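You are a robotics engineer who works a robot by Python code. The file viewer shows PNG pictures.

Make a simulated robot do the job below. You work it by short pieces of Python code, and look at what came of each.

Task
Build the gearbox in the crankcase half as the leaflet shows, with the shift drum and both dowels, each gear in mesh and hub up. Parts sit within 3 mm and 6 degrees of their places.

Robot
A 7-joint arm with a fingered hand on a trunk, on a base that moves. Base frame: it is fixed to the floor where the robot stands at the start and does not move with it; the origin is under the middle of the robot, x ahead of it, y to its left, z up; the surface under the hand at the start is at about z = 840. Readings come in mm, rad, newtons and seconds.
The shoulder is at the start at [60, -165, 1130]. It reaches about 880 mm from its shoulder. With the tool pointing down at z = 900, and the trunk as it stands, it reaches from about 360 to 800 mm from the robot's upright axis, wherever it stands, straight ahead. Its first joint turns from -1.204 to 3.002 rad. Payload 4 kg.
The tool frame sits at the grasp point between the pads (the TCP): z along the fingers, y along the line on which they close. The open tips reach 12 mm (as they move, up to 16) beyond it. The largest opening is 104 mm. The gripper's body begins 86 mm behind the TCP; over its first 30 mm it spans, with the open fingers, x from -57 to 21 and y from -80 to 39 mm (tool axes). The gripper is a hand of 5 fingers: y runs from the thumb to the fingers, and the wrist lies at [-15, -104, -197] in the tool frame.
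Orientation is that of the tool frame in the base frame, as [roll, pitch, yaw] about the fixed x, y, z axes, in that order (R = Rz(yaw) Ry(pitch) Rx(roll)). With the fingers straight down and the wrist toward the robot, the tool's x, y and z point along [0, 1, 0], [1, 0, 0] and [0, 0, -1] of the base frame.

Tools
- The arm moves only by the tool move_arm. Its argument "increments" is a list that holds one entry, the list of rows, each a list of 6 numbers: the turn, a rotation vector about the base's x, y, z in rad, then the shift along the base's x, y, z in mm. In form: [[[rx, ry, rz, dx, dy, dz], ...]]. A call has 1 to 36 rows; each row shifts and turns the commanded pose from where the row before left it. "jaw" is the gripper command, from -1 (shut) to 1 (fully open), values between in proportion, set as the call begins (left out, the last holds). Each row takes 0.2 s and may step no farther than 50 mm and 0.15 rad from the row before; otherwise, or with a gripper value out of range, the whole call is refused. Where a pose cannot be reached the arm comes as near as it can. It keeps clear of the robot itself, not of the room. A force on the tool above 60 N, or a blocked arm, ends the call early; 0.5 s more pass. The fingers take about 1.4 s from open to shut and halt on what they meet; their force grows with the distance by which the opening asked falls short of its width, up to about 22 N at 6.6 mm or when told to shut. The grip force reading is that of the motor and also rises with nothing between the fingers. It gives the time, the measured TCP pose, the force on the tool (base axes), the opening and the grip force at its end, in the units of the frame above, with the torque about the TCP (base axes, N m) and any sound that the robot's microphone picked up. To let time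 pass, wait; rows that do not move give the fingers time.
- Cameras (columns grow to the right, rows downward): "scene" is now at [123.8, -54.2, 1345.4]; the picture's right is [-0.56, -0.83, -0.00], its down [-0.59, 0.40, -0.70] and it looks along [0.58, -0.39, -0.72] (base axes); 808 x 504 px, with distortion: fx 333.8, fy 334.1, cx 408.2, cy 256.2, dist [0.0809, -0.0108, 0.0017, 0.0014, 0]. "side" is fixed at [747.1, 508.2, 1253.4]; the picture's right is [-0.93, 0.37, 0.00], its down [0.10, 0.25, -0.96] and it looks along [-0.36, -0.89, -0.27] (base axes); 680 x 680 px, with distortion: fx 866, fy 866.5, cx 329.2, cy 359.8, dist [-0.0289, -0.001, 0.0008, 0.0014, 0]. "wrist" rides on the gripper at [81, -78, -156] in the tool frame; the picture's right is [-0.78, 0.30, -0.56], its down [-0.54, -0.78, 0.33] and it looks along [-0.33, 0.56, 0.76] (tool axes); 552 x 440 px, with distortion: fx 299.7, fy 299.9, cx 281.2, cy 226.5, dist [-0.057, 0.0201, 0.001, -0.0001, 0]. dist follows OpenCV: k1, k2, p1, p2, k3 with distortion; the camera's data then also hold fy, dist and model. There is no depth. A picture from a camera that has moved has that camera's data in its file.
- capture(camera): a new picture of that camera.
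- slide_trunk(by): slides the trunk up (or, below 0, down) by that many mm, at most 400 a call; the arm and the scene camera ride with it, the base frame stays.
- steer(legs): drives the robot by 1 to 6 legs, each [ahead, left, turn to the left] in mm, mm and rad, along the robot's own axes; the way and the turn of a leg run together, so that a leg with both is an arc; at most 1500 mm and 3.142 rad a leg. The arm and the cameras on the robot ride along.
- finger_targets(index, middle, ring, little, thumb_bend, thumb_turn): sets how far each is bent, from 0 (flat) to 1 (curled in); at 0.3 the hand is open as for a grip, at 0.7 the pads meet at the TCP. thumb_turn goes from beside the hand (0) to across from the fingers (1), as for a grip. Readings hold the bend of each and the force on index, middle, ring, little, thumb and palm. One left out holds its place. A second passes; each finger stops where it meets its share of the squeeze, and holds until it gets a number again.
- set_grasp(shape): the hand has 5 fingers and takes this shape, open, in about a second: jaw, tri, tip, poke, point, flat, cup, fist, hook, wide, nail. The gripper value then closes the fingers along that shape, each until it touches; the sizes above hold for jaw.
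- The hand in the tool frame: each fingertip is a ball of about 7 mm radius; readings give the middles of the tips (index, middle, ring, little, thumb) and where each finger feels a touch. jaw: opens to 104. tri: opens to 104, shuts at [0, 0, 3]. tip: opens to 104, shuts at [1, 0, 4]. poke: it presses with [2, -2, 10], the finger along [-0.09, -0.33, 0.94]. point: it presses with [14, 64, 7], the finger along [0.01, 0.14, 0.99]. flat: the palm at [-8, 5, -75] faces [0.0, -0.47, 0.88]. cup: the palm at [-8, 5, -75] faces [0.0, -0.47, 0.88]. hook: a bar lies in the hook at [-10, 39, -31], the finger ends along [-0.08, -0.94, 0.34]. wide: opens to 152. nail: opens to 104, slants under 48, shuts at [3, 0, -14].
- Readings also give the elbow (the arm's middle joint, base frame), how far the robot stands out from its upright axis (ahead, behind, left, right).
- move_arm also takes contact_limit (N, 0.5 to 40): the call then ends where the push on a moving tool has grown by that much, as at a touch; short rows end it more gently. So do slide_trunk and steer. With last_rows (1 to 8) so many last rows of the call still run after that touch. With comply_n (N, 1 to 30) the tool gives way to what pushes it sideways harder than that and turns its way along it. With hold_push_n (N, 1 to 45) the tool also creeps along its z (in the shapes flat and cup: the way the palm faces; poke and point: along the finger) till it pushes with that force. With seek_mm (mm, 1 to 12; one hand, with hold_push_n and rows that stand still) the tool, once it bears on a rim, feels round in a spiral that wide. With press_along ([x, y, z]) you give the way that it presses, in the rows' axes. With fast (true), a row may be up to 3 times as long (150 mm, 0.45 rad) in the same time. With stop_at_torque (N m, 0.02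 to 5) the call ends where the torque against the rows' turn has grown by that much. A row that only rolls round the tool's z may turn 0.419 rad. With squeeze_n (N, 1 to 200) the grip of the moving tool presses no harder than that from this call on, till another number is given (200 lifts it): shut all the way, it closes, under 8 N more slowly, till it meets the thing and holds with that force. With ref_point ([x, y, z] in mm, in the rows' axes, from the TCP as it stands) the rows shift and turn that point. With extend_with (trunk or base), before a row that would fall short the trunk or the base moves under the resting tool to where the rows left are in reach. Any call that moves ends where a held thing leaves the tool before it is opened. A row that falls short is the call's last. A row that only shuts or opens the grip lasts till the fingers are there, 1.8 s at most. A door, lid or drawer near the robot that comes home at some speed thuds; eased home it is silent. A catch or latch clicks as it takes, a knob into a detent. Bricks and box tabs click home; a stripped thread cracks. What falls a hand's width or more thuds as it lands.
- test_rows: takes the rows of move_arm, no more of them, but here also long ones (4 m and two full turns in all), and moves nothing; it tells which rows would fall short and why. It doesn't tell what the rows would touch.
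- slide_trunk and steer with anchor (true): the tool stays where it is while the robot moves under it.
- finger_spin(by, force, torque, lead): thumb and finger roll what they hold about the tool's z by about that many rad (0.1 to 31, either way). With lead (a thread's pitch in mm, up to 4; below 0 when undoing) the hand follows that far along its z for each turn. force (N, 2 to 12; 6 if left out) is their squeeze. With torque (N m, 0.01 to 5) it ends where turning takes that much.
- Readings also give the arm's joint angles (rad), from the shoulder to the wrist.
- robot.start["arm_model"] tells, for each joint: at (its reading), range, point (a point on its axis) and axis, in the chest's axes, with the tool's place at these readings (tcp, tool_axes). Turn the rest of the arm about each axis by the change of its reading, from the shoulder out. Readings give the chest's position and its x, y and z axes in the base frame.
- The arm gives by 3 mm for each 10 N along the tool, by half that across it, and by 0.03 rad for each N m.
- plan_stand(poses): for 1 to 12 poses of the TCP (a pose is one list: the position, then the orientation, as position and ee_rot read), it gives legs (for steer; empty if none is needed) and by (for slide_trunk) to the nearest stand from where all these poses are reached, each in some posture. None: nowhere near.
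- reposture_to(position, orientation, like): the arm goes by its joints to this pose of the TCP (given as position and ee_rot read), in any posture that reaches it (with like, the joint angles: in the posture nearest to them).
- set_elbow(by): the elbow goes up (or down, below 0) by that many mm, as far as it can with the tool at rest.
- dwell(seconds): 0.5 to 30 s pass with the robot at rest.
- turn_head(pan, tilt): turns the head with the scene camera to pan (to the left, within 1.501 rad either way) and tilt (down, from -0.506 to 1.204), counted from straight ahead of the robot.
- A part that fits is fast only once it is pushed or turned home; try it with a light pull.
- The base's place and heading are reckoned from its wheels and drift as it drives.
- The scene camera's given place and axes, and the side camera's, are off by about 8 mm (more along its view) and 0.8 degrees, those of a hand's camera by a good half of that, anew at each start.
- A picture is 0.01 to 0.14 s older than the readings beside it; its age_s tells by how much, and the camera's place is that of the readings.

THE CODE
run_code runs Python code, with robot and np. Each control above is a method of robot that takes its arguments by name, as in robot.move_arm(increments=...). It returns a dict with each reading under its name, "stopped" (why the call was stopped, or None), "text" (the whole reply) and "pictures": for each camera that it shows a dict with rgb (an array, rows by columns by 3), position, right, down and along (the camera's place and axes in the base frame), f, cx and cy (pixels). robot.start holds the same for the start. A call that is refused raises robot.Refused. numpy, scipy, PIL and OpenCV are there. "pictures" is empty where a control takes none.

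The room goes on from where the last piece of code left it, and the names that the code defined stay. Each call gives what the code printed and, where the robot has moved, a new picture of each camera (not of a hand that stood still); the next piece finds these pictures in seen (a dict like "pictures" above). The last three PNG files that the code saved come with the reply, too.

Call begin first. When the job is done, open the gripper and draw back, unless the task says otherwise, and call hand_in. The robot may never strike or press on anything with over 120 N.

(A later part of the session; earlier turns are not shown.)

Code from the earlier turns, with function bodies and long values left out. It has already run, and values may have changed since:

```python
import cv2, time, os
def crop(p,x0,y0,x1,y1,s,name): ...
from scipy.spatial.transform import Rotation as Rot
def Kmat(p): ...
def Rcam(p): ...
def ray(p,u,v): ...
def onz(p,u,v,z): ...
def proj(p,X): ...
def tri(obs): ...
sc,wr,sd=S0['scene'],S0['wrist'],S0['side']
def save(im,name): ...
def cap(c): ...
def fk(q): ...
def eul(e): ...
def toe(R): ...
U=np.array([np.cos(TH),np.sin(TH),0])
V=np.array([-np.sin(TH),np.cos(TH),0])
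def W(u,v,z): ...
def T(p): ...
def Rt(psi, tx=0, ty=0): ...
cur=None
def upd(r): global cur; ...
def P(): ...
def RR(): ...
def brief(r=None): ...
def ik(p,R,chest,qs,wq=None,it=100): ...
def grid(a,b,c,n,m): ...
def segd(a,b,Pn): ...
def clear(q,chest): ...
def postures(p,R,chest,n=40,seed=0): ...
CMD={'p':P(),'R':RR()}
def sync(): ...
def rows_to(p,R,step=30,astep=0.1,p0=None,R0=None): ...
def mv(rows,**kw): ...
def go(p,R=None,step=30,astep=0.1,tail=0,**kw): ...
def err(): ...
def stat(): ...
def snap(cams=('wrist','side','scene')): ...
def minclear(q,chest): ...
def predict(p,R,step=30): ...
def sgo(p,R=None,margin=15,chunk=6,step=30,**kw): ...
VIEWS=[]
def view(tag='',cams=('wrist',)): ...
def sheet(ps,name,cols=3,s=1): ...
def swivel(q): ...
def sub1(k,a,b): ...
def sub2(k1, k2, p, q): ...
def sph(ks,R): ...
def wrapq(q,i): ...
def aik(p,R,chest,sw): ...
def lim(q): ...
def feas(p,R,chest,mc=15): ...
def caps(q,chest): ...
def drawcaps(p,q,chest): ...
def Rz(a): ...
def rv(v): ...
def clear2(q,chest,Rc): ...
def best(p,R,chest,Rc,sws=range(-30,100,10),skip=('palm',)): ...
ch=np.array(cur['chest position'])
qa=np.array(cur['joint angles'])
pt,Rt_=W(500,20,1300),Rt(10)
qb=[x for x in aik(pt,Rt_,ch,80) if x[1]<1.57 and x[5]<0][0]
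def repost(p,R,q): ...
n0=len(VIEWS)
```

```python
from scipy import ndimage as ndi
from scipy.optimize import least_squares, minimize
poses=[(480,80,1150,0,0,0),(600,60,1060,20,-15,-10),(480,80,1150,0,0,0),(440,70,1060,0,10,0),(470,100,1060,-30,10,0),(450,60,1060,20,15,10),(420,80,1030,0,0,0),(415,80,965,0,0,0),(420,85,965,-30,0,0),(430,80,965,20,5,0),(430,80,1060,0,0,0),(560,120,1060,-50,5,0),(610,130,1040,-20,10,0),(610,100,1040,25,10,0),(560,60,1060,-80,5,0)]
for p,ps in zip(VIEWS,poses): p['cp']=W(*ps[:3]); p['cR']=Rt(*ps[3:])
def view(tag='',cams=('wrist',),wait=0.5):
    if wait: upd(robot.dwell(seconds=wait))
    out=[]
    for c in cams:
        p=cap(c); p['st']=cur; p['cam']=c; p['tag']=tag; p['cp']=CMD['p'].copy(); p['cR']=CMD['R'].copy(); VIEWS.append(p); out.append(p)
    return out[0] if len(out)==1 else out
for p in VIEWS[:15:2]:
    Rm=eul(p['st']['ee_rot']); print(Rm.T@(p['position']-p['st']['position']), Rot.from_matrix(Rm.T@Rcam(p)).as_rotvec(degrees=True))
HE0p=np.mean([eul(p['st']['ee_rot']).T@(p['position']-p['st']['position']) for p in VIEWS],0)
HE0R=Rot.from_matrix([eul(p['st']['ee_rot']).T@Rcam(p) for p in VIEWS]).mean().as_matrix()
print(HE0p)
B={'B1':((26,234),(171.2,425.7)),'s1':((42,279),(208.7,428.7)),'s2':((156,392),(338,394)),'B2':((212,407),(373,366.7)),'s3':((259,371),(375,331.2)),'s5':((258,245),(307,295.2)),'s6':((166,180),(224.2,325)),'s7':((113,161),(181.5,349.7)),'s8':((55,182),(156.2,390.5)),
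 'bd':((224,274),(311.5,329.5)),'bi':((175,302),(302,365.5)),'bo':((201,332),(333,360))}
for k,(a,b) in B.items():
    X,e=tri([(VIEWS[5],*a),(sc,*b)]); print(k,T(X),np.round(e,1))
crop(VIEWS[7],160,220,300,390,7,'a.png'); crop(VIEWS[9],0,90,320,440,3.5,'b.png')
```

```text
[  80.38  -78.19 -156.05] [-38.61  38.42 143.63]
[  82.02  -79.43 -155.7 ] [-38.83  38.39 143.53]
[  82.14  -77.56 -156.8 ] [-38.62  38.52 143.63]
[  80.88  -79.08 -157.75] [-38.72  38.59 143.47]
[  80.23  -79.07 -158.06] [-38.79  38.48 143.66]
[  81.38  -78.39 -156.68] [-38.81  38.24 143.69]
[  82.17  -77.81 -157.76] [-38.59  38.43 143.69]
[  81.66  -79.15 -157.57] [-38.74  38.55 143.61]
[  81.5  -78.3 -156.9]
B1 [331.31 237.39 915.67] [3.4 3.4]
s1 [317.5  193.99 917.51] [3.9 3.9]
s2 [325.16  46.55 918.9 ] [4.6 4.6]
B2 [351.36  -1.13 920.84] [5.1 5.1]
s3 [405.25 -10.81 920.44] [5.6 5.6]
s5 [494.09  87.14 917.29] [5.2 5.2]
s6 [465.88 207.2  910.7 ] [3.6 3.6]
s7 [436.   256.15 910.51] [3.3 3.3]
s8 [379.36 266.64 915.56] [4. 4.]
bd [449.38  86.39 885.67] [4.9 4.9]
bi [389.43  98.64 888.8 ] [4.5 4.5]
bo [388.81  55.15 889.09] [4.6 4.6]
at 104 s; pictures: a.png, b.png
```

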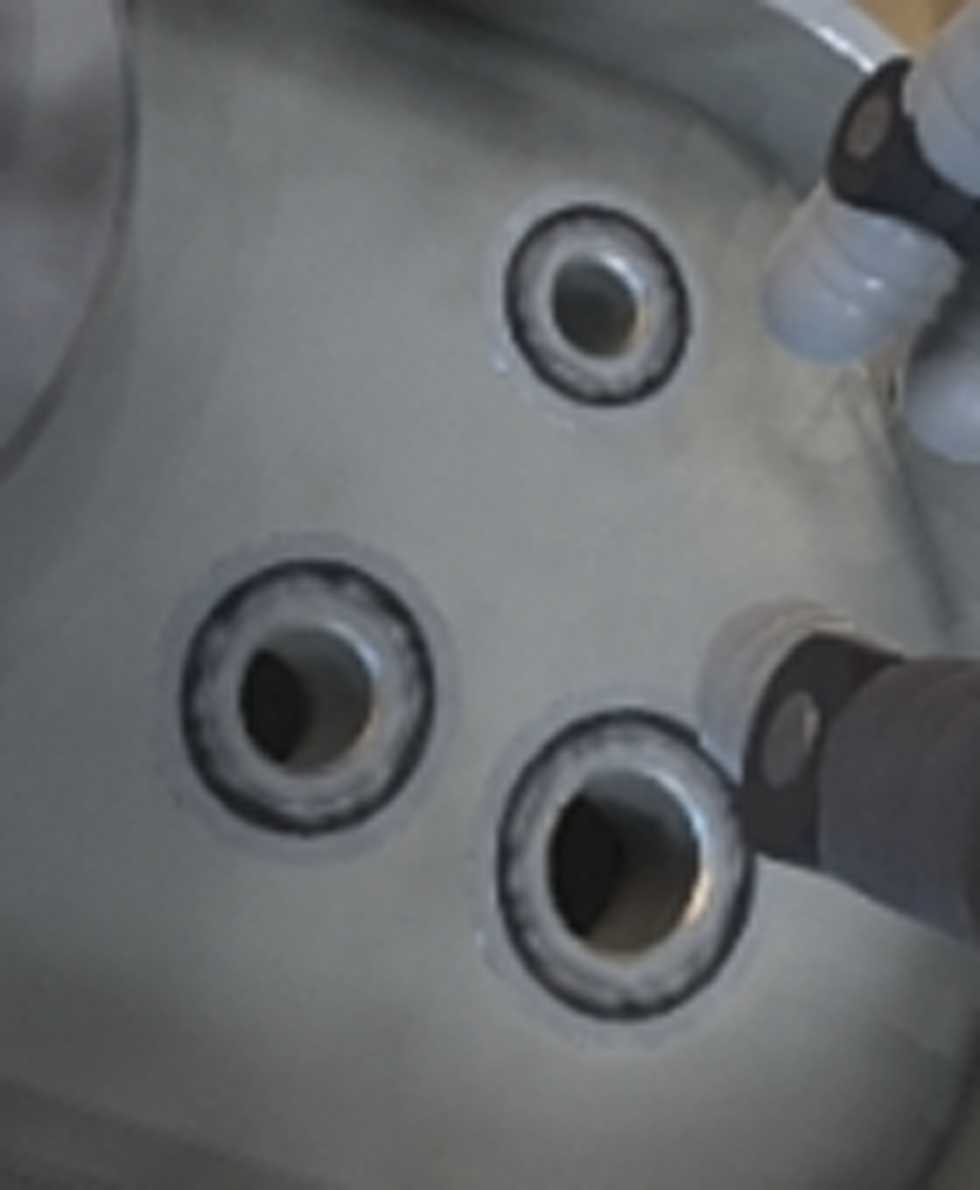

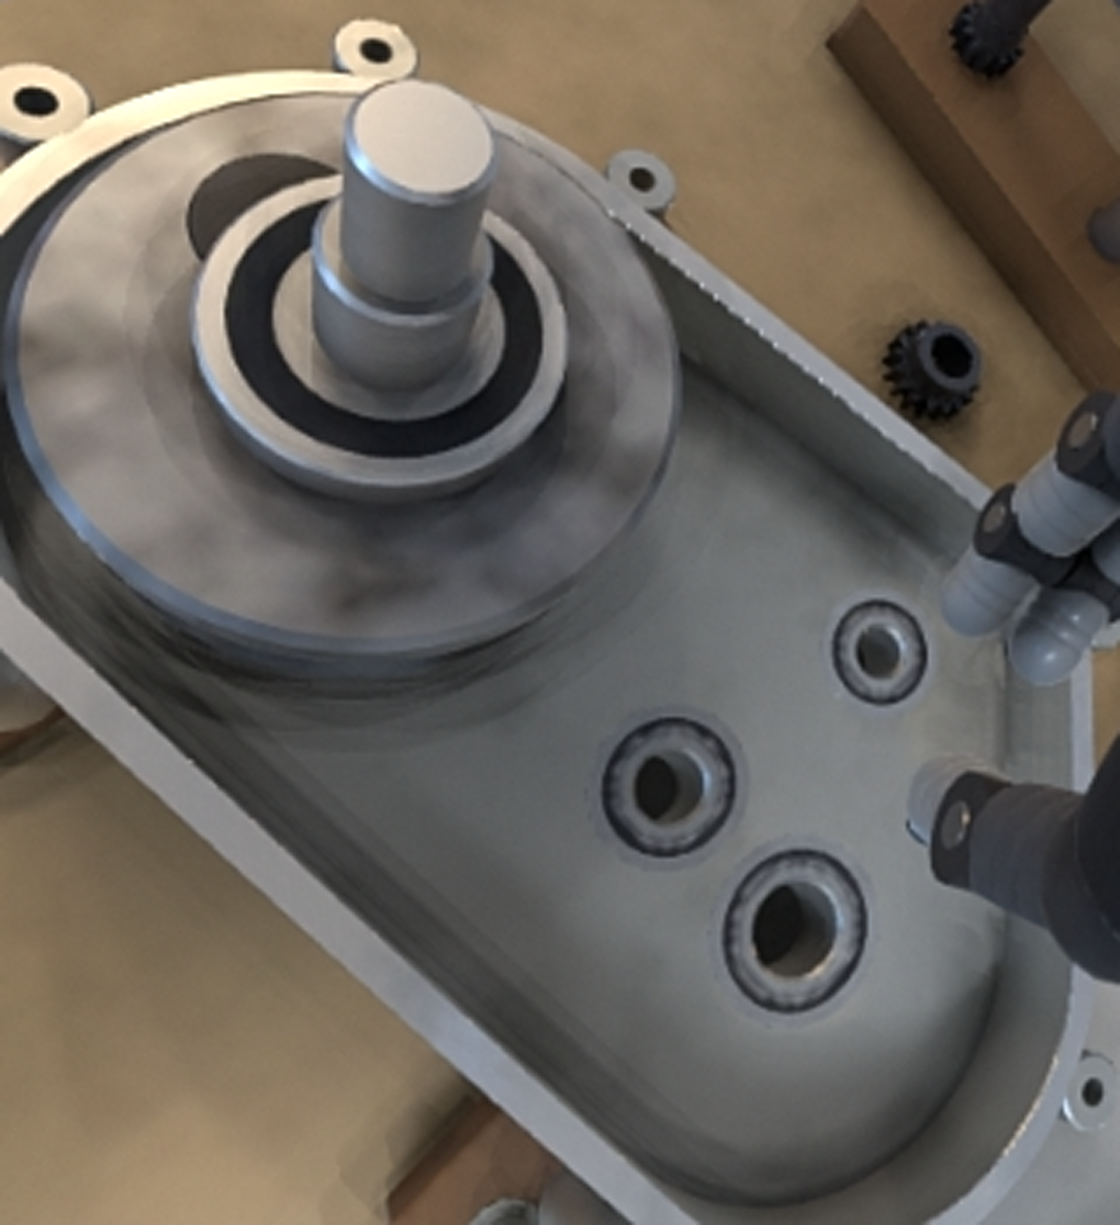

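```python
for p in VIEWS:
    print(p['cR'].T@(p['position']-p['cp']), Rot.from_matrix(p['cR'].T@Rcam(p)).as_rotvec(degrees=True))
HE=np.zeros(6)  # correction in camera frame: rotvec, shift
def corr(p,he=None,dv=None):
    he=HE if he is None else he
    R=Rcam(p); u,_,vt=np.linalg.svd(R); R=u@vt
    pos=np.array(p['position'])+R@he[3:]; R=R@rv(he[:3])
    if dv is not None: pos=pos+dv[3:]; R=rv(dv[:3])@R
    o=dict(p); o.update(position=pos,right=R[:,0],down=R[:,1],along=R[:,2]); return o
def gray(p):
    if 'g' not in p: p['g']=ndi.gaussian_filter(np.sqrt(p['rgb'].astype(float).mean(2))*16,0.5)
    return p['g']
def circ(c,r,n=48,ax=None):
    a=np.linspace(0,2*np.pi,n,endpoint=False)[:,None]
    if ax is None: e1,e2=U,V
    else:
        e1=U-ax*(ax@U); e1/=np.linalg.norm(e1); e2=np.cross(ax,e1)
    return c+r*(np.cos(a)*e1+np.sin(a)*e2)
def samp(g,pts): return ndi.map_coordinates(g,[pts[...,1],pts[...,0]],order=1,mode='nearest')
HANDPOLY=np.array([(552,275),(470,215),(400,172),(368,175),(305,198),(265,252),(268,278),(285,290),(256,308),(258,345),(305,375),(350,378),(405,355),(425,440),(552,440)],np.int32)
HM=np.zeros((440,552),np.uint8); cv2.fillPoly(HM,[HANDPOLY],1)
def track(p,c,r,kind,rad=4,mask=HM,minvis=0.8):
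    # kind: 'ridge' dark ring, 'hole' dark inside, 'disc' bright inside ; returns shift, scale, score
    if (c-p['position'])@p['along']<40: return None
    pts=proj(p,circ(c,r)); cc=proj(p,c)[0]; g=gray(p); h,w=g.shape
    ok=(pts[:,0]>3)&(pts[:,0]<w-4)&(pts[:,1]>3)&(pts[:,1]<h-4)
    if ok.mean()<minvis: return None
    if mask is not None and g.shape==mask.shape: ok&=mask[np.clip(pts[:,1].astype(int),0,h-1),np.clip(pts[:,0].astype(int),0,w-1)]==0
    if ok.mean()<minvis: return None
    t=np.roll(pts,-1,0)-np.roll(pts,1,0); n=np.stack([t[:,1],-t[:,0]],1); n/=np.linalg.norm(n,axis=1)[:,None]
    if ((pts-cc)*n).sum()<0: n=-n
    pts,n=pts[ok],n[ok]
    def score(sh,s):
        q=cc+(pts-cc)*s+np.asarray(sh)[...,None,:]
        if kind=='ridge': v=(samp(g,q+1.8*n)+samp(g,q-1.8*n))/2-samp(g,q)
        else: v=(samp(g,q+0.9*n)-samp(g,q-0.9*n))*(1 if kind=='hole' else -1)
        return (np.sign(v)*np.sqrt(np.abs(v)+4)-np.sign(v)*2).mean(-1)
    gx=np.arange(-rad,rad+.01,0.5); S=np.stack(np.meshgrid(gx,gx),-1).reshape(-1,2)
    bs=max(((score(S,s).max(),s) for s in (0.85,0.92,1,1.08,1.16)))[1]
    s0=S[score(S,bs).argmax()]
    x0=np.r_[s0,bs*10]
    o=minimize(lambda x:-score(x[:2],x[2]/10),x0,method='Nelder-Mead',options=dict(xatol=0.01,fatol=1e-4,initial_simplex=np.vstack([x0,x0+0.3*np.eye(3)])))
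    return cc+o.x[:2],o.x[2]/10,-o.fun
FE={}
for k,(a,b) in B.items():
    z=878 if k[0]=='b' else 917
    FE[k]=dict(c=onz(VIEWS[5],*a,z),r={'bd':11.5,'bi':13.5,'bo':15}.get(k,4.6 if k[0]=='B' else 2.7),kind='ridge' if k[0]=='b' else 'hole')
FE['crank']=dict(c=onz(VIEWS[5],106,224,958),r=21,kind='hole')
def measure(views,keys,rad=4,minsc=1.0):
    obs=[]
    for i in views:
        p=corr(VIEWS[i],HE,VIEWS[i].get('dv')); p['g']=gray(VIEWS[i])
        for k in keys:
            f=FE[k]; t=track(p,f['c'],f['r'],f['kind'],rad)
            if t and t[2]>minsc: obs.append((i,k,t[0],t[1],t[2]))
    return obs
def overlay(i,keys=None,s=2,obs=None):
    p=corr(VIEWS[i],HE,VIEWS[i].get('dv')); im=cv2.resize(p['rgb'],None,fx=s,fy=s,interpolation=cv2.INTER_CUBIC)
    for k in keys or FE:
        f=FE[k]
        if (f['c']-p['position'])@p['along']<40: continue
        pts=(proj(p,circ(f['c'],f['r']))+0.5)*s-0.5
        if np.abs(pts).max()<3000: cv2.polylines(im,[(pts*16).astype(np.int32)],True,(255,0,0),1,cv2.LINE_AA,4)
    for o in obs or []:
        if o[0]==i: cv2.circle(im,tuple((((o[2]+0.5)*s-0.5)*16).astype(int)),32,(0,255,0),-1,cv2.LINE_AA,4)
    return im
obs=measure(range(15),list(FE),7)
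print(len(obs))
sheet([overlay(i,s=1,obs=obs) for i in (2,3,4,5,6,7,8,9,10,11,13,14)],'a.png',cols=3)
```

```text
[  84.62  -78.65 -158.8 ] [-38.56  37.91 143.54]
[  85.87  -77.12 -158.81] [-38.52  38.47 143.43]
[  82.93  -78.81 -157.1 ] [-38.6   37.93 143.58]
[  80.21  -78.3  -158.  ] [-38.28  38.68 143.52]
[  81.28  -76.11 -156.56] [-38.42  38.16 143.92]
[  82.93  -78.71 -156.57] [-38.3   38.71 143.59]
[  80.8   -79.62 -157.6 ] [-38.66  38.74 143.44]
[  81.43  -79.11 -156.9 ] [-38.65  38.66 143.43]
[  80.98  -78.53 -157.1 ] [-38.94  38.15 143.64]
[  81.5   -78.57 -156.85] [-38.36  38.61 143.83]
[  81.33  -78.15 -155.1 ] [-38.47  38.56 143.57]
[  83.18  -78.92 -157.02] [-38.83  38.23 143.5 ]
[  81.97  -78.62 -156.93] [-38.88  38.26 143.68]
[  83.01  -78.42 -156.46] [-38.6   38.93 143.69]
[  80.36  -81.07 -157.33] [-38.87  38.65 143.43]
98
at 104 s; pictures: a.png
```

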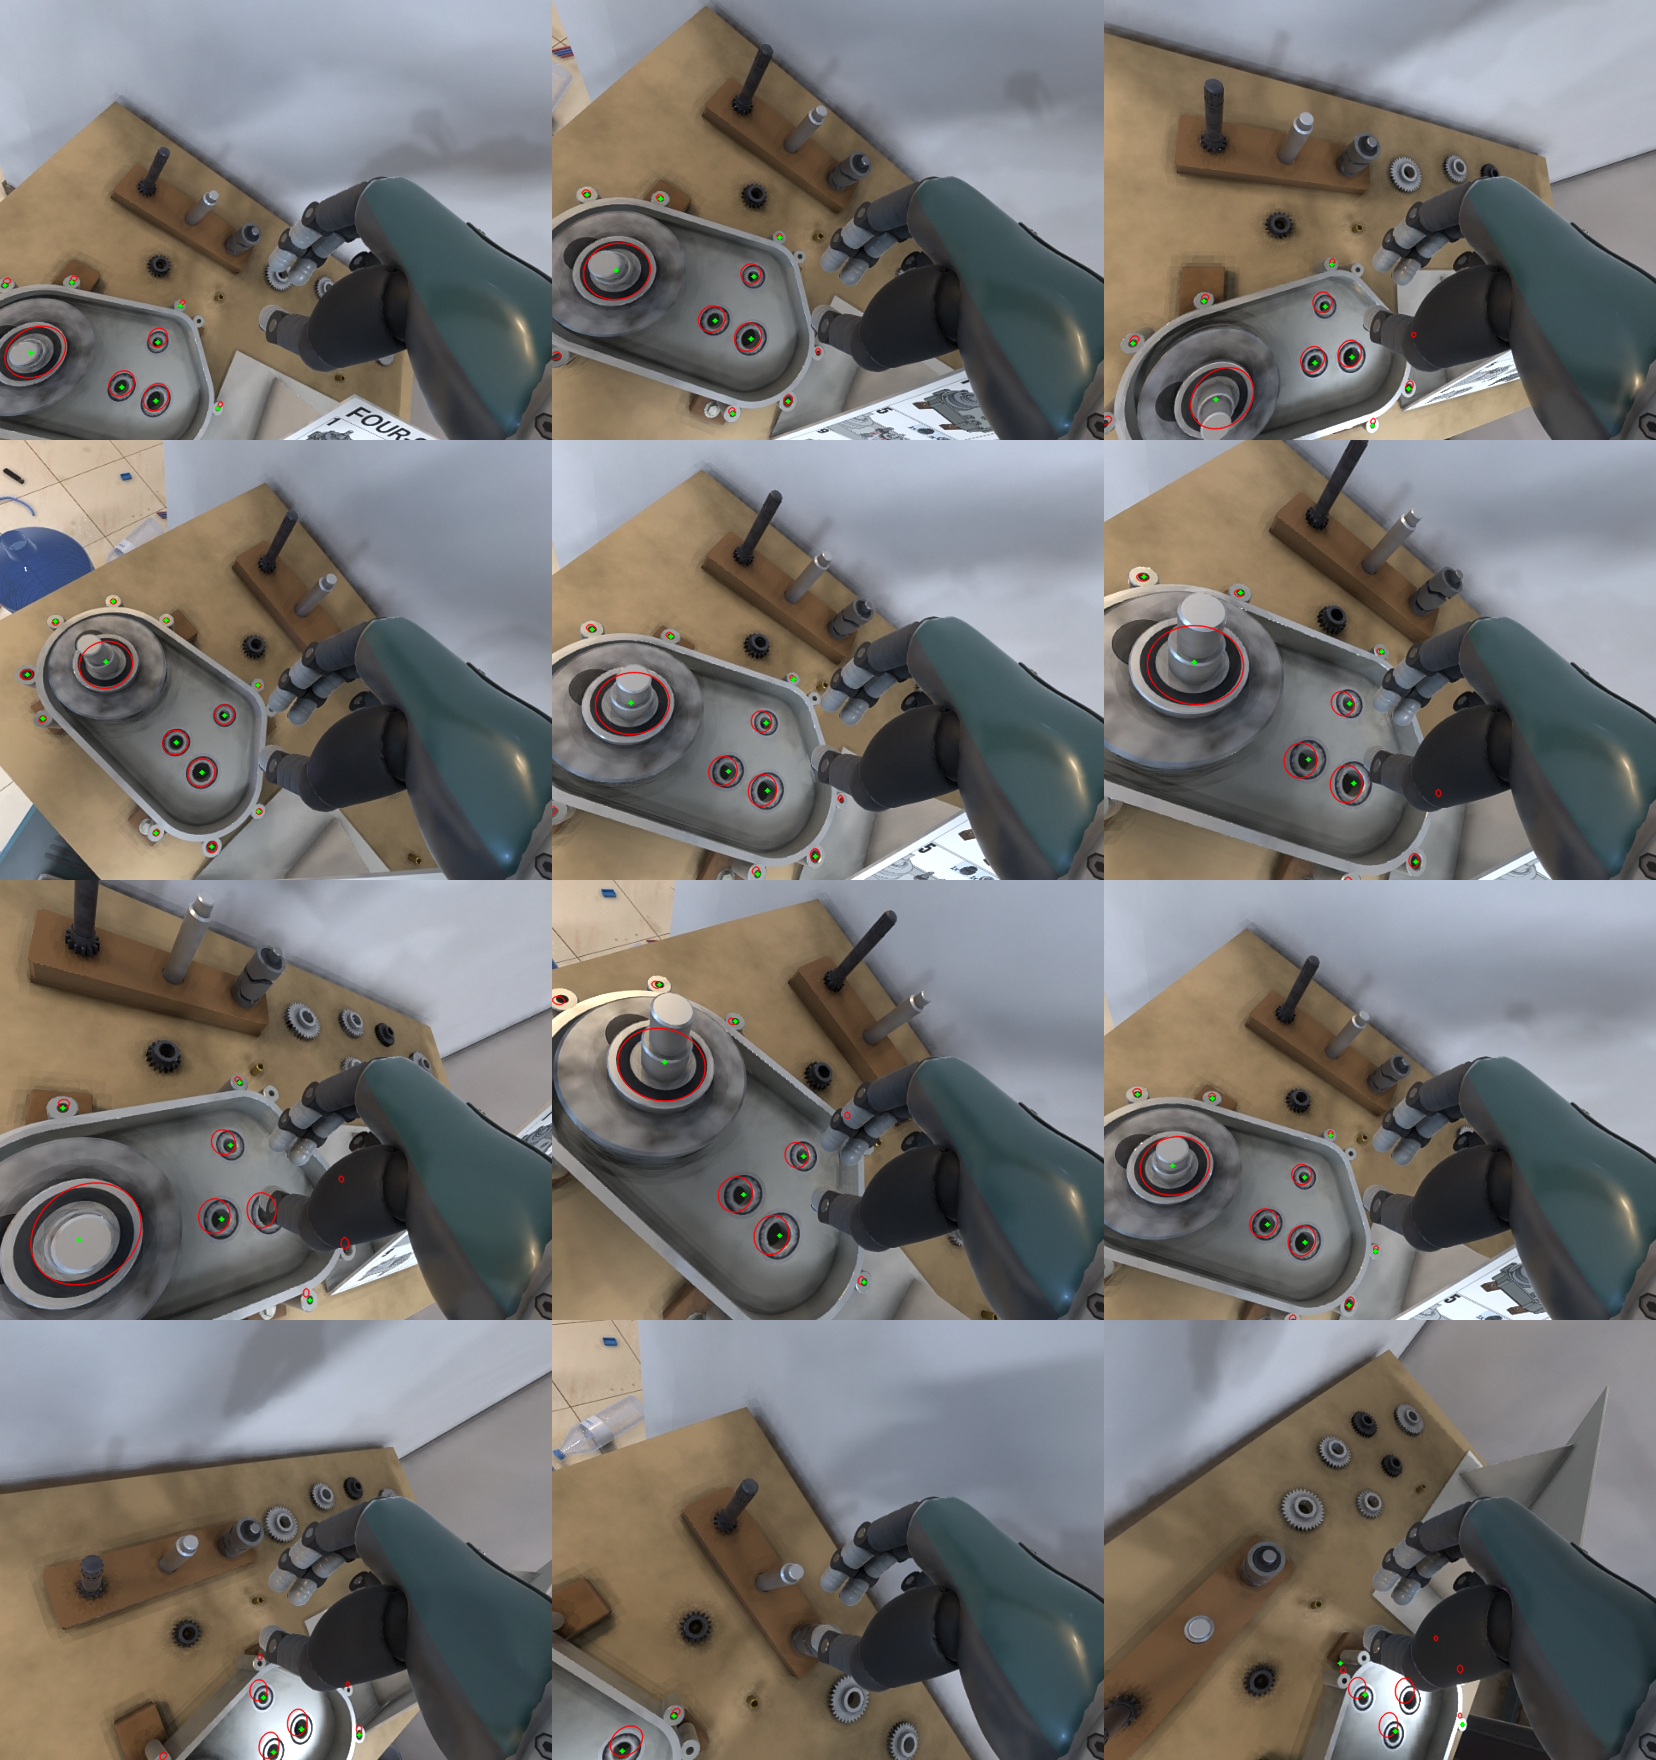

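```python
def BA(obs,sp=0.7,sr=0.002,fixHE=False,fixed=()):
    global HE
    vi=sorted({o[0] for o in obs}); ks=[k for k in FE if k not in fixed and sum(o[1]==k for o in obs)>=2]
    obs=[o for o in obs if o[1] in ks or o[1] in fixed]
    byv={i:[o for o in obs if o[0]==i] for i in vi}
    x0=np.r_[HE,np.concatenate([VIEWS[i].get('dv',np.zeros(6)) for i in vi]),np.concatenate([FE[k]['c'] for k in ks]) if ks else []]
    nv=len(vi); he0=HE.copy()
    def f(x):
        he=he0 if fixHE else x[:6]; r=[x[:3]/0.01,x[3:6]/5]; cs={k:x[6+6*nv+3*j:9+6*nv+3*j] for j,k in enumerate(ks)}
        for k in fixed: cs[k]=FE[k]['c']
        for j,i in enumerate(vi):
            dv=x[6+6*j:12+6*j]; p=corr(VIEWS[i],he,dv)
            if byv[i]:
                e=(proj(p,[cs[o[1]] for o in byv[i]])-np.array([o[2] for o in byv[i]]))/0.2
                n=np.linalg.norm(e,axis=1,keepdims=True)+1e-9
                r.append((e*np.sqrt(np.log1p(n*n/4)*4)/n).ravel())
            # pose error acts about the wrist: weak prior on camera turn and shift
            r+= [dv[:3]/sr,dv[3:]/sp]
        return np.concatenate(r)
    o=least_squares(f,x0,x_scale='jac'); x=o.x
    if not fixHE: HE=x[:6]
    for j,i in enumerate(vi): VIEWS[i]['dv']=x[6+6*j:12+6*j]
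    for j,k in enumerate(ks): FE[k]['c']=x[6+6*nv+3*j:9+6*nv+3*j]
    cov=np.linalg.pinv(o.jac.T@o.jac); sd_=np.sqrt(np.diag(cov))
    res=np.array([proj(corr(VIEWS[o[0]],HE,VIEWS[o[0]]['dv']),FE[o[1]]['c'])[0]-o[2] for o in obs])
    print('HE',np.degrees(HE[:3]),HE[3:],'sd',np.degrees(sd_[:3]),sd_[3:6],'med res',np.median(np.linalg.norm(res,axis=1)),'n>1',(np.linalg.norm(res,axis=1)>1).sum(),len(res))
    for j,k in enumerate(ks): FE[k]['sd']=sd_[6+6*nv+3*j:9+6*nv+3*j]
    return res
FE['s4']=dict(c=onz(corr(VIEWS[3]),248,256.7,917),r=2.7,kind='hole')
for it in range(3):
    res=BA(obs)
    for k in FE:
        s=[o[3] for o in obs if o[1]==k]
        if s: FE[k]['r']*=np.median(s)
    obs=measure(range(15),list(FE),2.5)
res=BA(obs)
for k,f in FE.items(): print(k,T(f['c']),round(f['r'],2),f.get('sd'))
for p in VIEWS:
    if 'dv' in p:
        pc=corr(p,HE,p['dv']); Rtool=Rcam(pc)@rv(HE[:3]).T@HE0R.T; 
        tcp=pc['position']-Rtool@(HE0p+HE0R@HE[3:]); p['tcp']=tcp; p['Rtool']=Rtool
        print(np.degrees(p['dv'][:3]),p['dv'][3:],' tcp-cmd',T(tcp-p['cp']),' tcp-read',T(tcp-p['st']['position']),' R-cmd',np.degrees(T(Rot.from_matrix(Rtool@p['cR'].T).as_rotvec())))
```

```text
HE [ 0.   -0.1  -0.37] [-2.39 -3.48  3.22] sd [0.15 0.14 0.15] [1.18 0.98 1.37] med res 0.06618989437959365 n>1 2 95
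HE [ 0.16 -0.15 -0.38] [-2.39 -3.7   3.59] sd [0.14 0.13 0.14] [1.14 0.93 1.36] med res 0.05321760345210326 n>1 0 99
HE [ 0.17 -0.14 -0.38] [-2.46 -3.65  3.59] sd [0.14 0.13 0.14] [1.13 0.93 1.36] med res 0.058267280978822444 n>1 0 101
HE [ 0.17 -0.14 -0.37] [-2.47 -3.64  3.58] sd [0.14 0.13 0.14] [1.13 0.93 1.36] med res 0.057801124805533066 n>1 0 101
B1 [332.55 233.21 917.  ] 5.31 None
s1 [318.63 190.26 917.  ] 2.74 None
s2 [330.02  45.69 921.12] 2.67 [0.73 0.78 1.8 ]
B2 [356.64  -1.17 920.54] 4.97 [0.7  0.78 1.79]
s3 [410.03 -11.07 920.74] 2.53 [0.63 0.75 1.86]
s5 [496.57  86.95 920.76] 2.6 [0.53 0.53 1.69]
s6 [465.35 202.94 920.87] 2.67 [0.66 0.64 1.69]
s7 [436.06 249.52 920.65] 2.69 [0.76 0.72 1.72]
s8 [382.36 261.58 920.69] 2.63 [0.9  0.96 2.03]
bd [451.97  84.58 891.05] 11.93 [0.57 0.57 1.73]
bi [394.05  96.82 891.04] 13.4 [0.62 0.65 1.76]
bo [393.76  54.01 891.06] 15.88 [0.62 0.66 1.79]
crank [394.42 190.76 954.91] 21.83 [0.69 0.68 1.68]
s4 [490.58  56.94 920.89] 2.49 [0.54 0.55 1.71]
[-0.   -0.08  0.03] [0.6  0.12 0.19]  tcp-cmd [-0.63  3.48  1.68]  tcp-read [ 0.71 -0.59 -0.72]  R-cmd [-0.05  0.35  0.12]
[-0.03  0.03 -0.01] [-0.21 -0.21  0.02]  tcp-cmd [-1.07  4.62  1.29]  tcp-read [0.03 1.42 0.89]  R-cmd [-0.09  0.07  0.18]
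[-0.09 -0.15  0.05] [ 0.73 -0.41  0.31]  tcp-cmd [-0.16  1.15  0.36]  tcp-read [ 0.18  0.01 -0.44]  R-cmd [-0.12  0.23  0.1 ]
[0.03 0.02 0.  ] [ 0.16  0.49 -0.04]  tcp-cmd [0.48 0.25 0.64]  tcp-read [ 0.62 -0.35 -0.46]  R-cmd [ 0.3  -0.03  0.17]
[0.03 0.1  0.07] [-0.75  0.29  0.23]  tcp-cmd [-0.11 -0.51 -0.92]  tcp-read [ 0.01  0.22 -0.02]  R-cmd [ 0.26  0.26 -0.15]
[-0.13  0.03 -0.05] [-0.2  -0.9  -0.11]  tcp-cmd [-0.74  0.87 -0.16]  tcp-read [-1.49  0.59  0.04]  R-cmd [ 0.18 -0.02 -0.  ]
[0.05 0.02 0.  ] [ 0.36  0.28 -0.22]  tcp-cmd [-0.49  0.01  0.62]  tcp-read [-0.28 -0.14  0.72]  R-cmd [ 0.04 -0.15  0.14]
[ 0.04  0.03 -0.01] [-0.37  0.11 -0.15]  tcp-cmd [-0.75  0.11 -0.04]  tcp-read [-0.1  -1.14 -0.34]  R-cmd [ 0.01 -0.09  0.15]
[ 0.11 -0.04  0.01] [ 0.72 -0.07 -0.67]  tcp-cmd [-0.73 -0.19 -0.6 ]  tcp-read [-0.79 -0.43  0.4 ]  R-cmd [ 0.    0.26 -0.12]
[-0.01  0.02 -0.02] [-0.17  0.29  0.15]  tcp-cmd [-0.88  0.67 -0.25]  tcp-read [ 0.27  0.99 -0.65]  R-cmd [ 0.27  0.08 -0.13]
[-0.01 -0.1   0.09] [0.13 0.06 0.5 ]  tcp-cmd [ 0.83  0.58 -1.36]  tcp-read [-0.13 -0.29  0.34]  R-cmd [ 0.15 -0.12  0.18]
[ 0.06  0.07 -0.09] [-0.65  0.38 -0.02]  tcp-cmd [-0.83  1.71  0.26]  tcp-read [-1.25  0.62 -0.54]  R-cmd [ 0.01  0.32 -0.05]
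[-0.04  0.02  0.  ] [-0.1  -0.25  0.12]  tcp-cmd [-0.81 -0.26  0.42]  tcp-read [0.64 0.2  0.82]  R-cmd [-0.17  0.16 -0.12]
[ 0.03  0.03 -0.  ] [-0.29  0.19 -0.06]  tcp-cmd [-0.72  2.07 -0.5 ]  tcp-read [ 0.27  0.04 -0.4 ]  R-cmd [ 0.29 -0.18 -0.1 ]
[-0.07 -0.05 -0.02] [ 0.05 -0.38 -0.26]  tcp-cmd [-1.43  1.41  0.77]  tcp-read [0.29 0.21 0.57]  R-cmd [-0.24  0.04  0.07]
at 104 s; pictures: none, as the robot has not moved
```

```python
def CV(i):
    p=VIEWS[i] if isinstance(i,(int,np.integer)) else i
    if p.get('cam','wrist')=='wrist': o=corr(p,HE,p.get('dv'))
    elif p['cam']=='side': o=corr(p,np.zeros(6),SIDE_DV)
    else: o=corr(p,np.zeros(6),p.get('dv'))
    o['g']=gray(p); return o
SIDE_DV=np.zeros(6)
def zoom(p,c,half,s=6,circles=(),pts=(),gam=0.75):
    cc=proj(p,c)[0] if len(c)==3 else np.array(c,float)
    hx,hy=(half,half) if np.isscalar(half) else half
    x0,y0=int(round(cc[0]-hx)),int(round(cc[1]-hy))
    M=np.array([[s,0,-x0*s],[0,s,-y0*s]],float)
    im=cv2.warpAffine(p['rgb'],M,(int(2*hx*s),int(2*hy*s)),flags=cv2.INTER_CUBIC)
    im=(255*(im/255.)**gam).astype(np.uint8)
    for cir in circles:
        q=(proj(p,circ(cir[0],cir[1],64,cir[2] if len(cir)>2 else None))-[x0,y0])*s
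        for k in range(0,64,2): cv2.circle(im,tuple((q[k]*16).astype(int)),14,(255,0,0),-1,cv2.LINE_AA,4)
    for X in pts:
        q=(proj(p,X)[0]-[x0,y0])*s; cv2.drawMarker(im,tuple(q.round().astype(int)),(0,255,0),cv2.MARKER_CROSS,9,1)
    cv2.putText(im,f'{x0},{y0} x{s}',(3,12),cv2.FONT_HERSHEY_SIMPLEX,0.4,(255,255,0),1)
    return im
sheet([zoom(CV(i),W(632,v,915),(50,60),4) for v in (204,124,43) for i in (4,8,12,1)],'a.png',cols=4)
side0=cap('side'); side0['cam']='side'
save(zoom(CV(side0),(240,580),(130,100),6),'b.png')
```

```text
at 104 s; pictures: a.png, b.png
```

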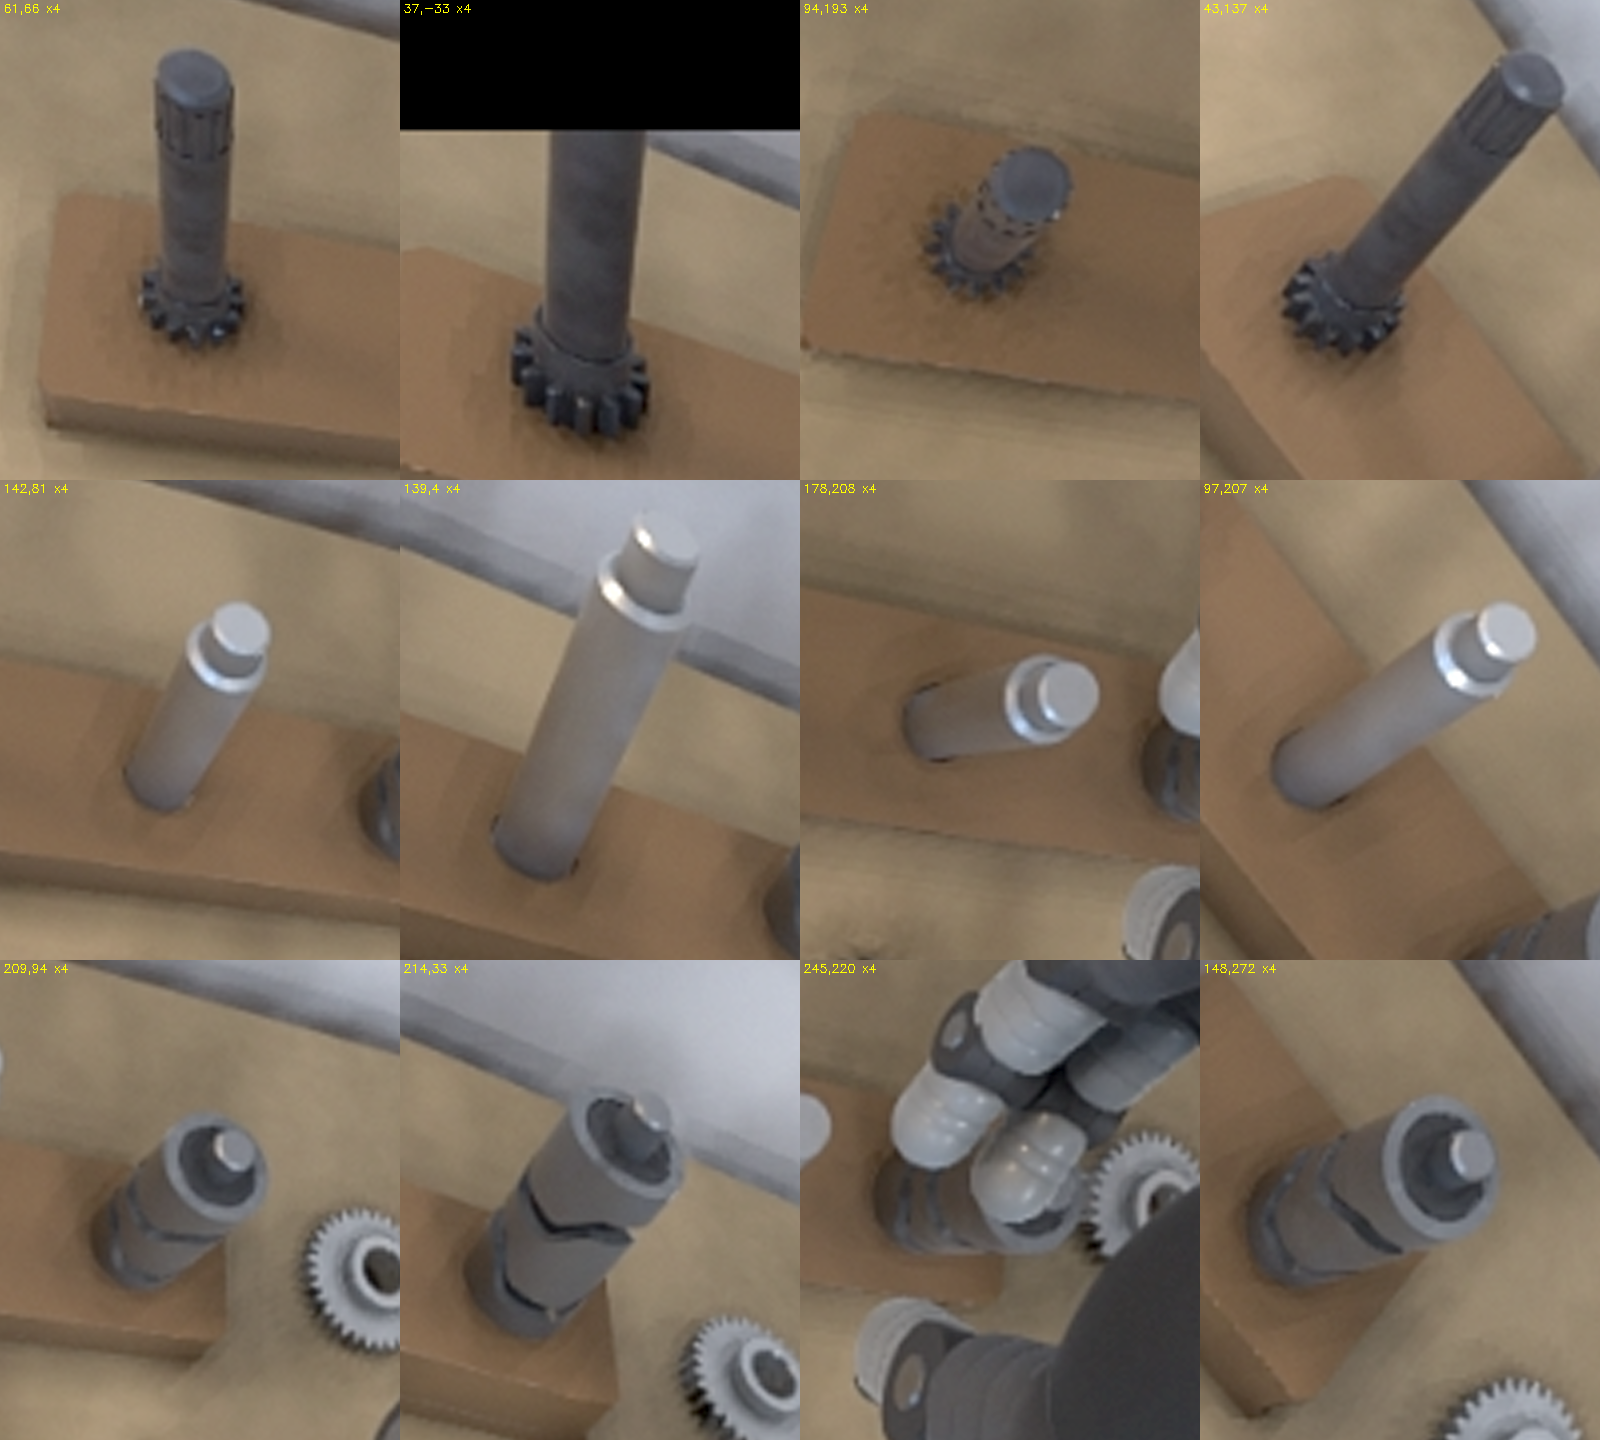

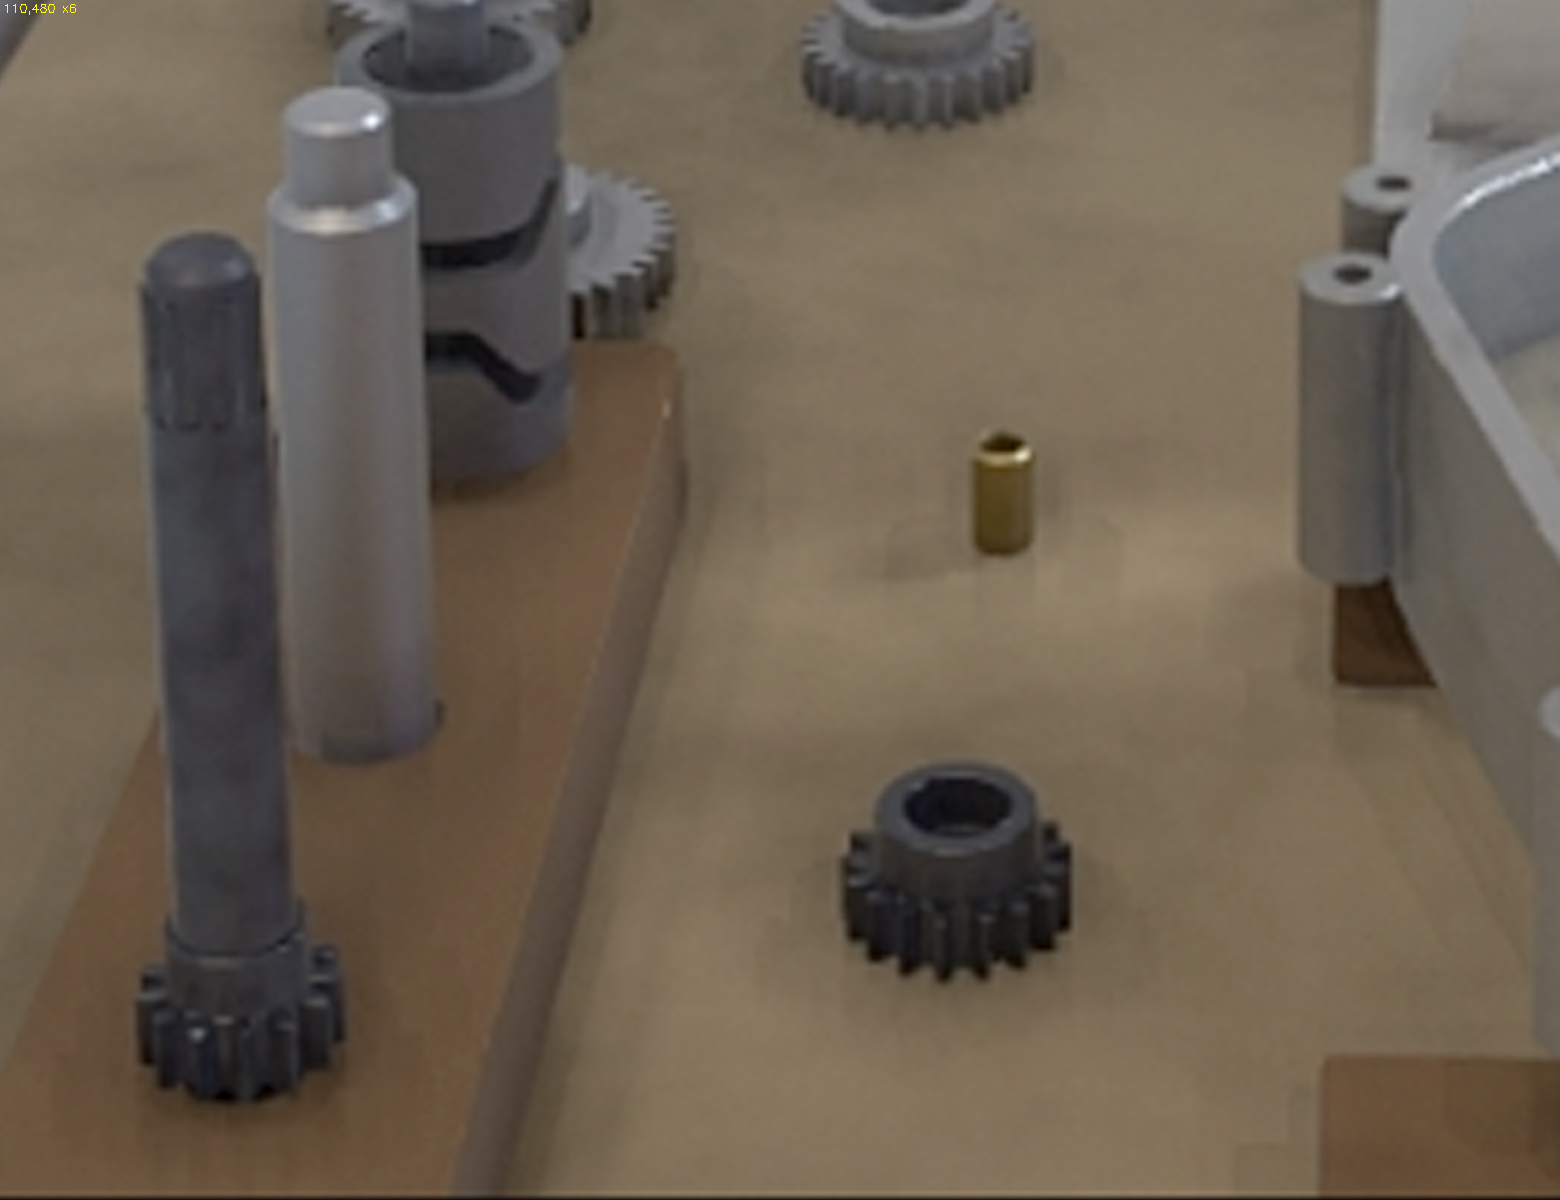

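```python
def zp(x0,y0,s,x,y): return (x0+x/s,y0+y/s)
tops={'tin':[(4,zp(61,66,4,193,76)),(12,zp(94,193,4,1032-800,182)),(1,zp(43,137,4,1532-1200,79))],
'tout':[(4,zp(142,81,4,240,628-480)),(12,zp(178,208,4,1068-800,693-480)),(1,zp(97,207,4,1506-1200,630-480))],
'tdr':[(4,zp(209,94,4,233,1150-960)),(1,zp(148,272,4,1471-1200,1155-960)),(14,(165.5,236))],
'drrim':[(4,zp(209,94,4,217,1167-960)),(1,zp(148,272,4,1441-1200,1166-960)),(14,(162,238.5))],
'g1':[(4,(175.5,224)),(12,(194,343)),(1,(37,336)),(14,(155,359))],'d1':[(4,(254,228)),(1,(119,423)),(14,(214,284))]}
for k,o in tops.items():
    X,e=tri([(CV(i),*uv) for i,uv in o]); print(k,T(X),np.round(e,2)); FE[k]=dict(c=X,r={'tin':6.5,'tout':5.8,'tdr':4.8,'drrim':11.3,'g1':7.3,'d1':2.7}[k],kind='hole' if k in('g1','d1','drrim','tin') else 'disc')
ks=['tin','tout','tdr','drrim','g1','d1']
sheet([zoom(CV(i),FE[k]['c'],22,6,[(FE[k]['c'],FE[k]['r'])]) for k in ks for i in (3,4,11,12,13,14)],'a.png',cols=6)
sdp=CV(side0)
pairs={'s5':zp(110,480,6,1352,273),'s4':zp(110,480,6,1391,183),'tin':zp(110,480,6,202,256),'tout':zp(110,480,6,337,110),'g1':zp(110,480,6,956,805),'d1':zp(110,480,6,1003,443),'drrim':zp(110,480,6,449,57),
 'bd':zp(110,390,2.5,690,416),'s6':zp(110,390,2.5,667,521),'s7':zp(110,390,2.5,783,612),'s8':zp(110,390,2.5,987,642),'s2':zp(110,390,2.5,1024,296),'s3':zp(110,390,2.5,786,232),'crank':zp(110,390,2.5,910,396)}
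def fitcam(p,pairs,x0=np.zeros(6)):
    ks=list(pairs); X=np.array([FE[k]['c'] for k in ks]); uv=np.array([pairs[k] for k in ks])
    o=least_squares(lambda x:np.r_[((proj(corr(p,np.zeros(6),x),X)-uv)/0.4).ravel(),x[:3]/0.02,x[3:]/10],x0,loss='soft_l1',x_scale='jac')
    return o.x,dict(zip(ks,(proj(corr(p,np.zeros(6),o.x),X)-uv).round(2).tolist()))
SIDE_DV,r_=fitcam(side0,pairs); print(np.degrees(SIDE_DV[:3]),SIDE_DV[3:],r_)
```

```text
tin [635.   206.02 978.92] [0.31 0.23 0.23]
tout [634.4  126.18 961.94] [0.38 0.28 0.27]
tdr [633.63  46.13 944.95] [0.33 0.21 0.16]
drrim [634.27  45.75 932.63] [0.39 0.19 0.23]
g1 [551.65 128.18 849.53] [0.48 0.62 1.33 1.  ]
d1 [551.32  24.24 855.6 ] [0.72 0.69 0.78]
[0.41 0.9  0.02] [ 9.94 11.25  7.24] {'s5': [0.22, 0.02], 's4': [0.5, -0.11], 'tin': [-0.1, 0.02], 'tout': [0.28, -0.85], 'g1': [-0.79, 8.91], 'd1': [0.11, 2.74], 'drrim': [-0.24, 0.28], 'bd': [-0.24, -0.24], 's6': [0.59, -0.81], 's7': [-0.16, 0.14], 's8': [-0.19, -0.08], 's2': [-1.0, -0.11], 's3': [0.38, -1.09], 'crank': [0.14, 1.53]}
at 104 s; pictures: a.png
```

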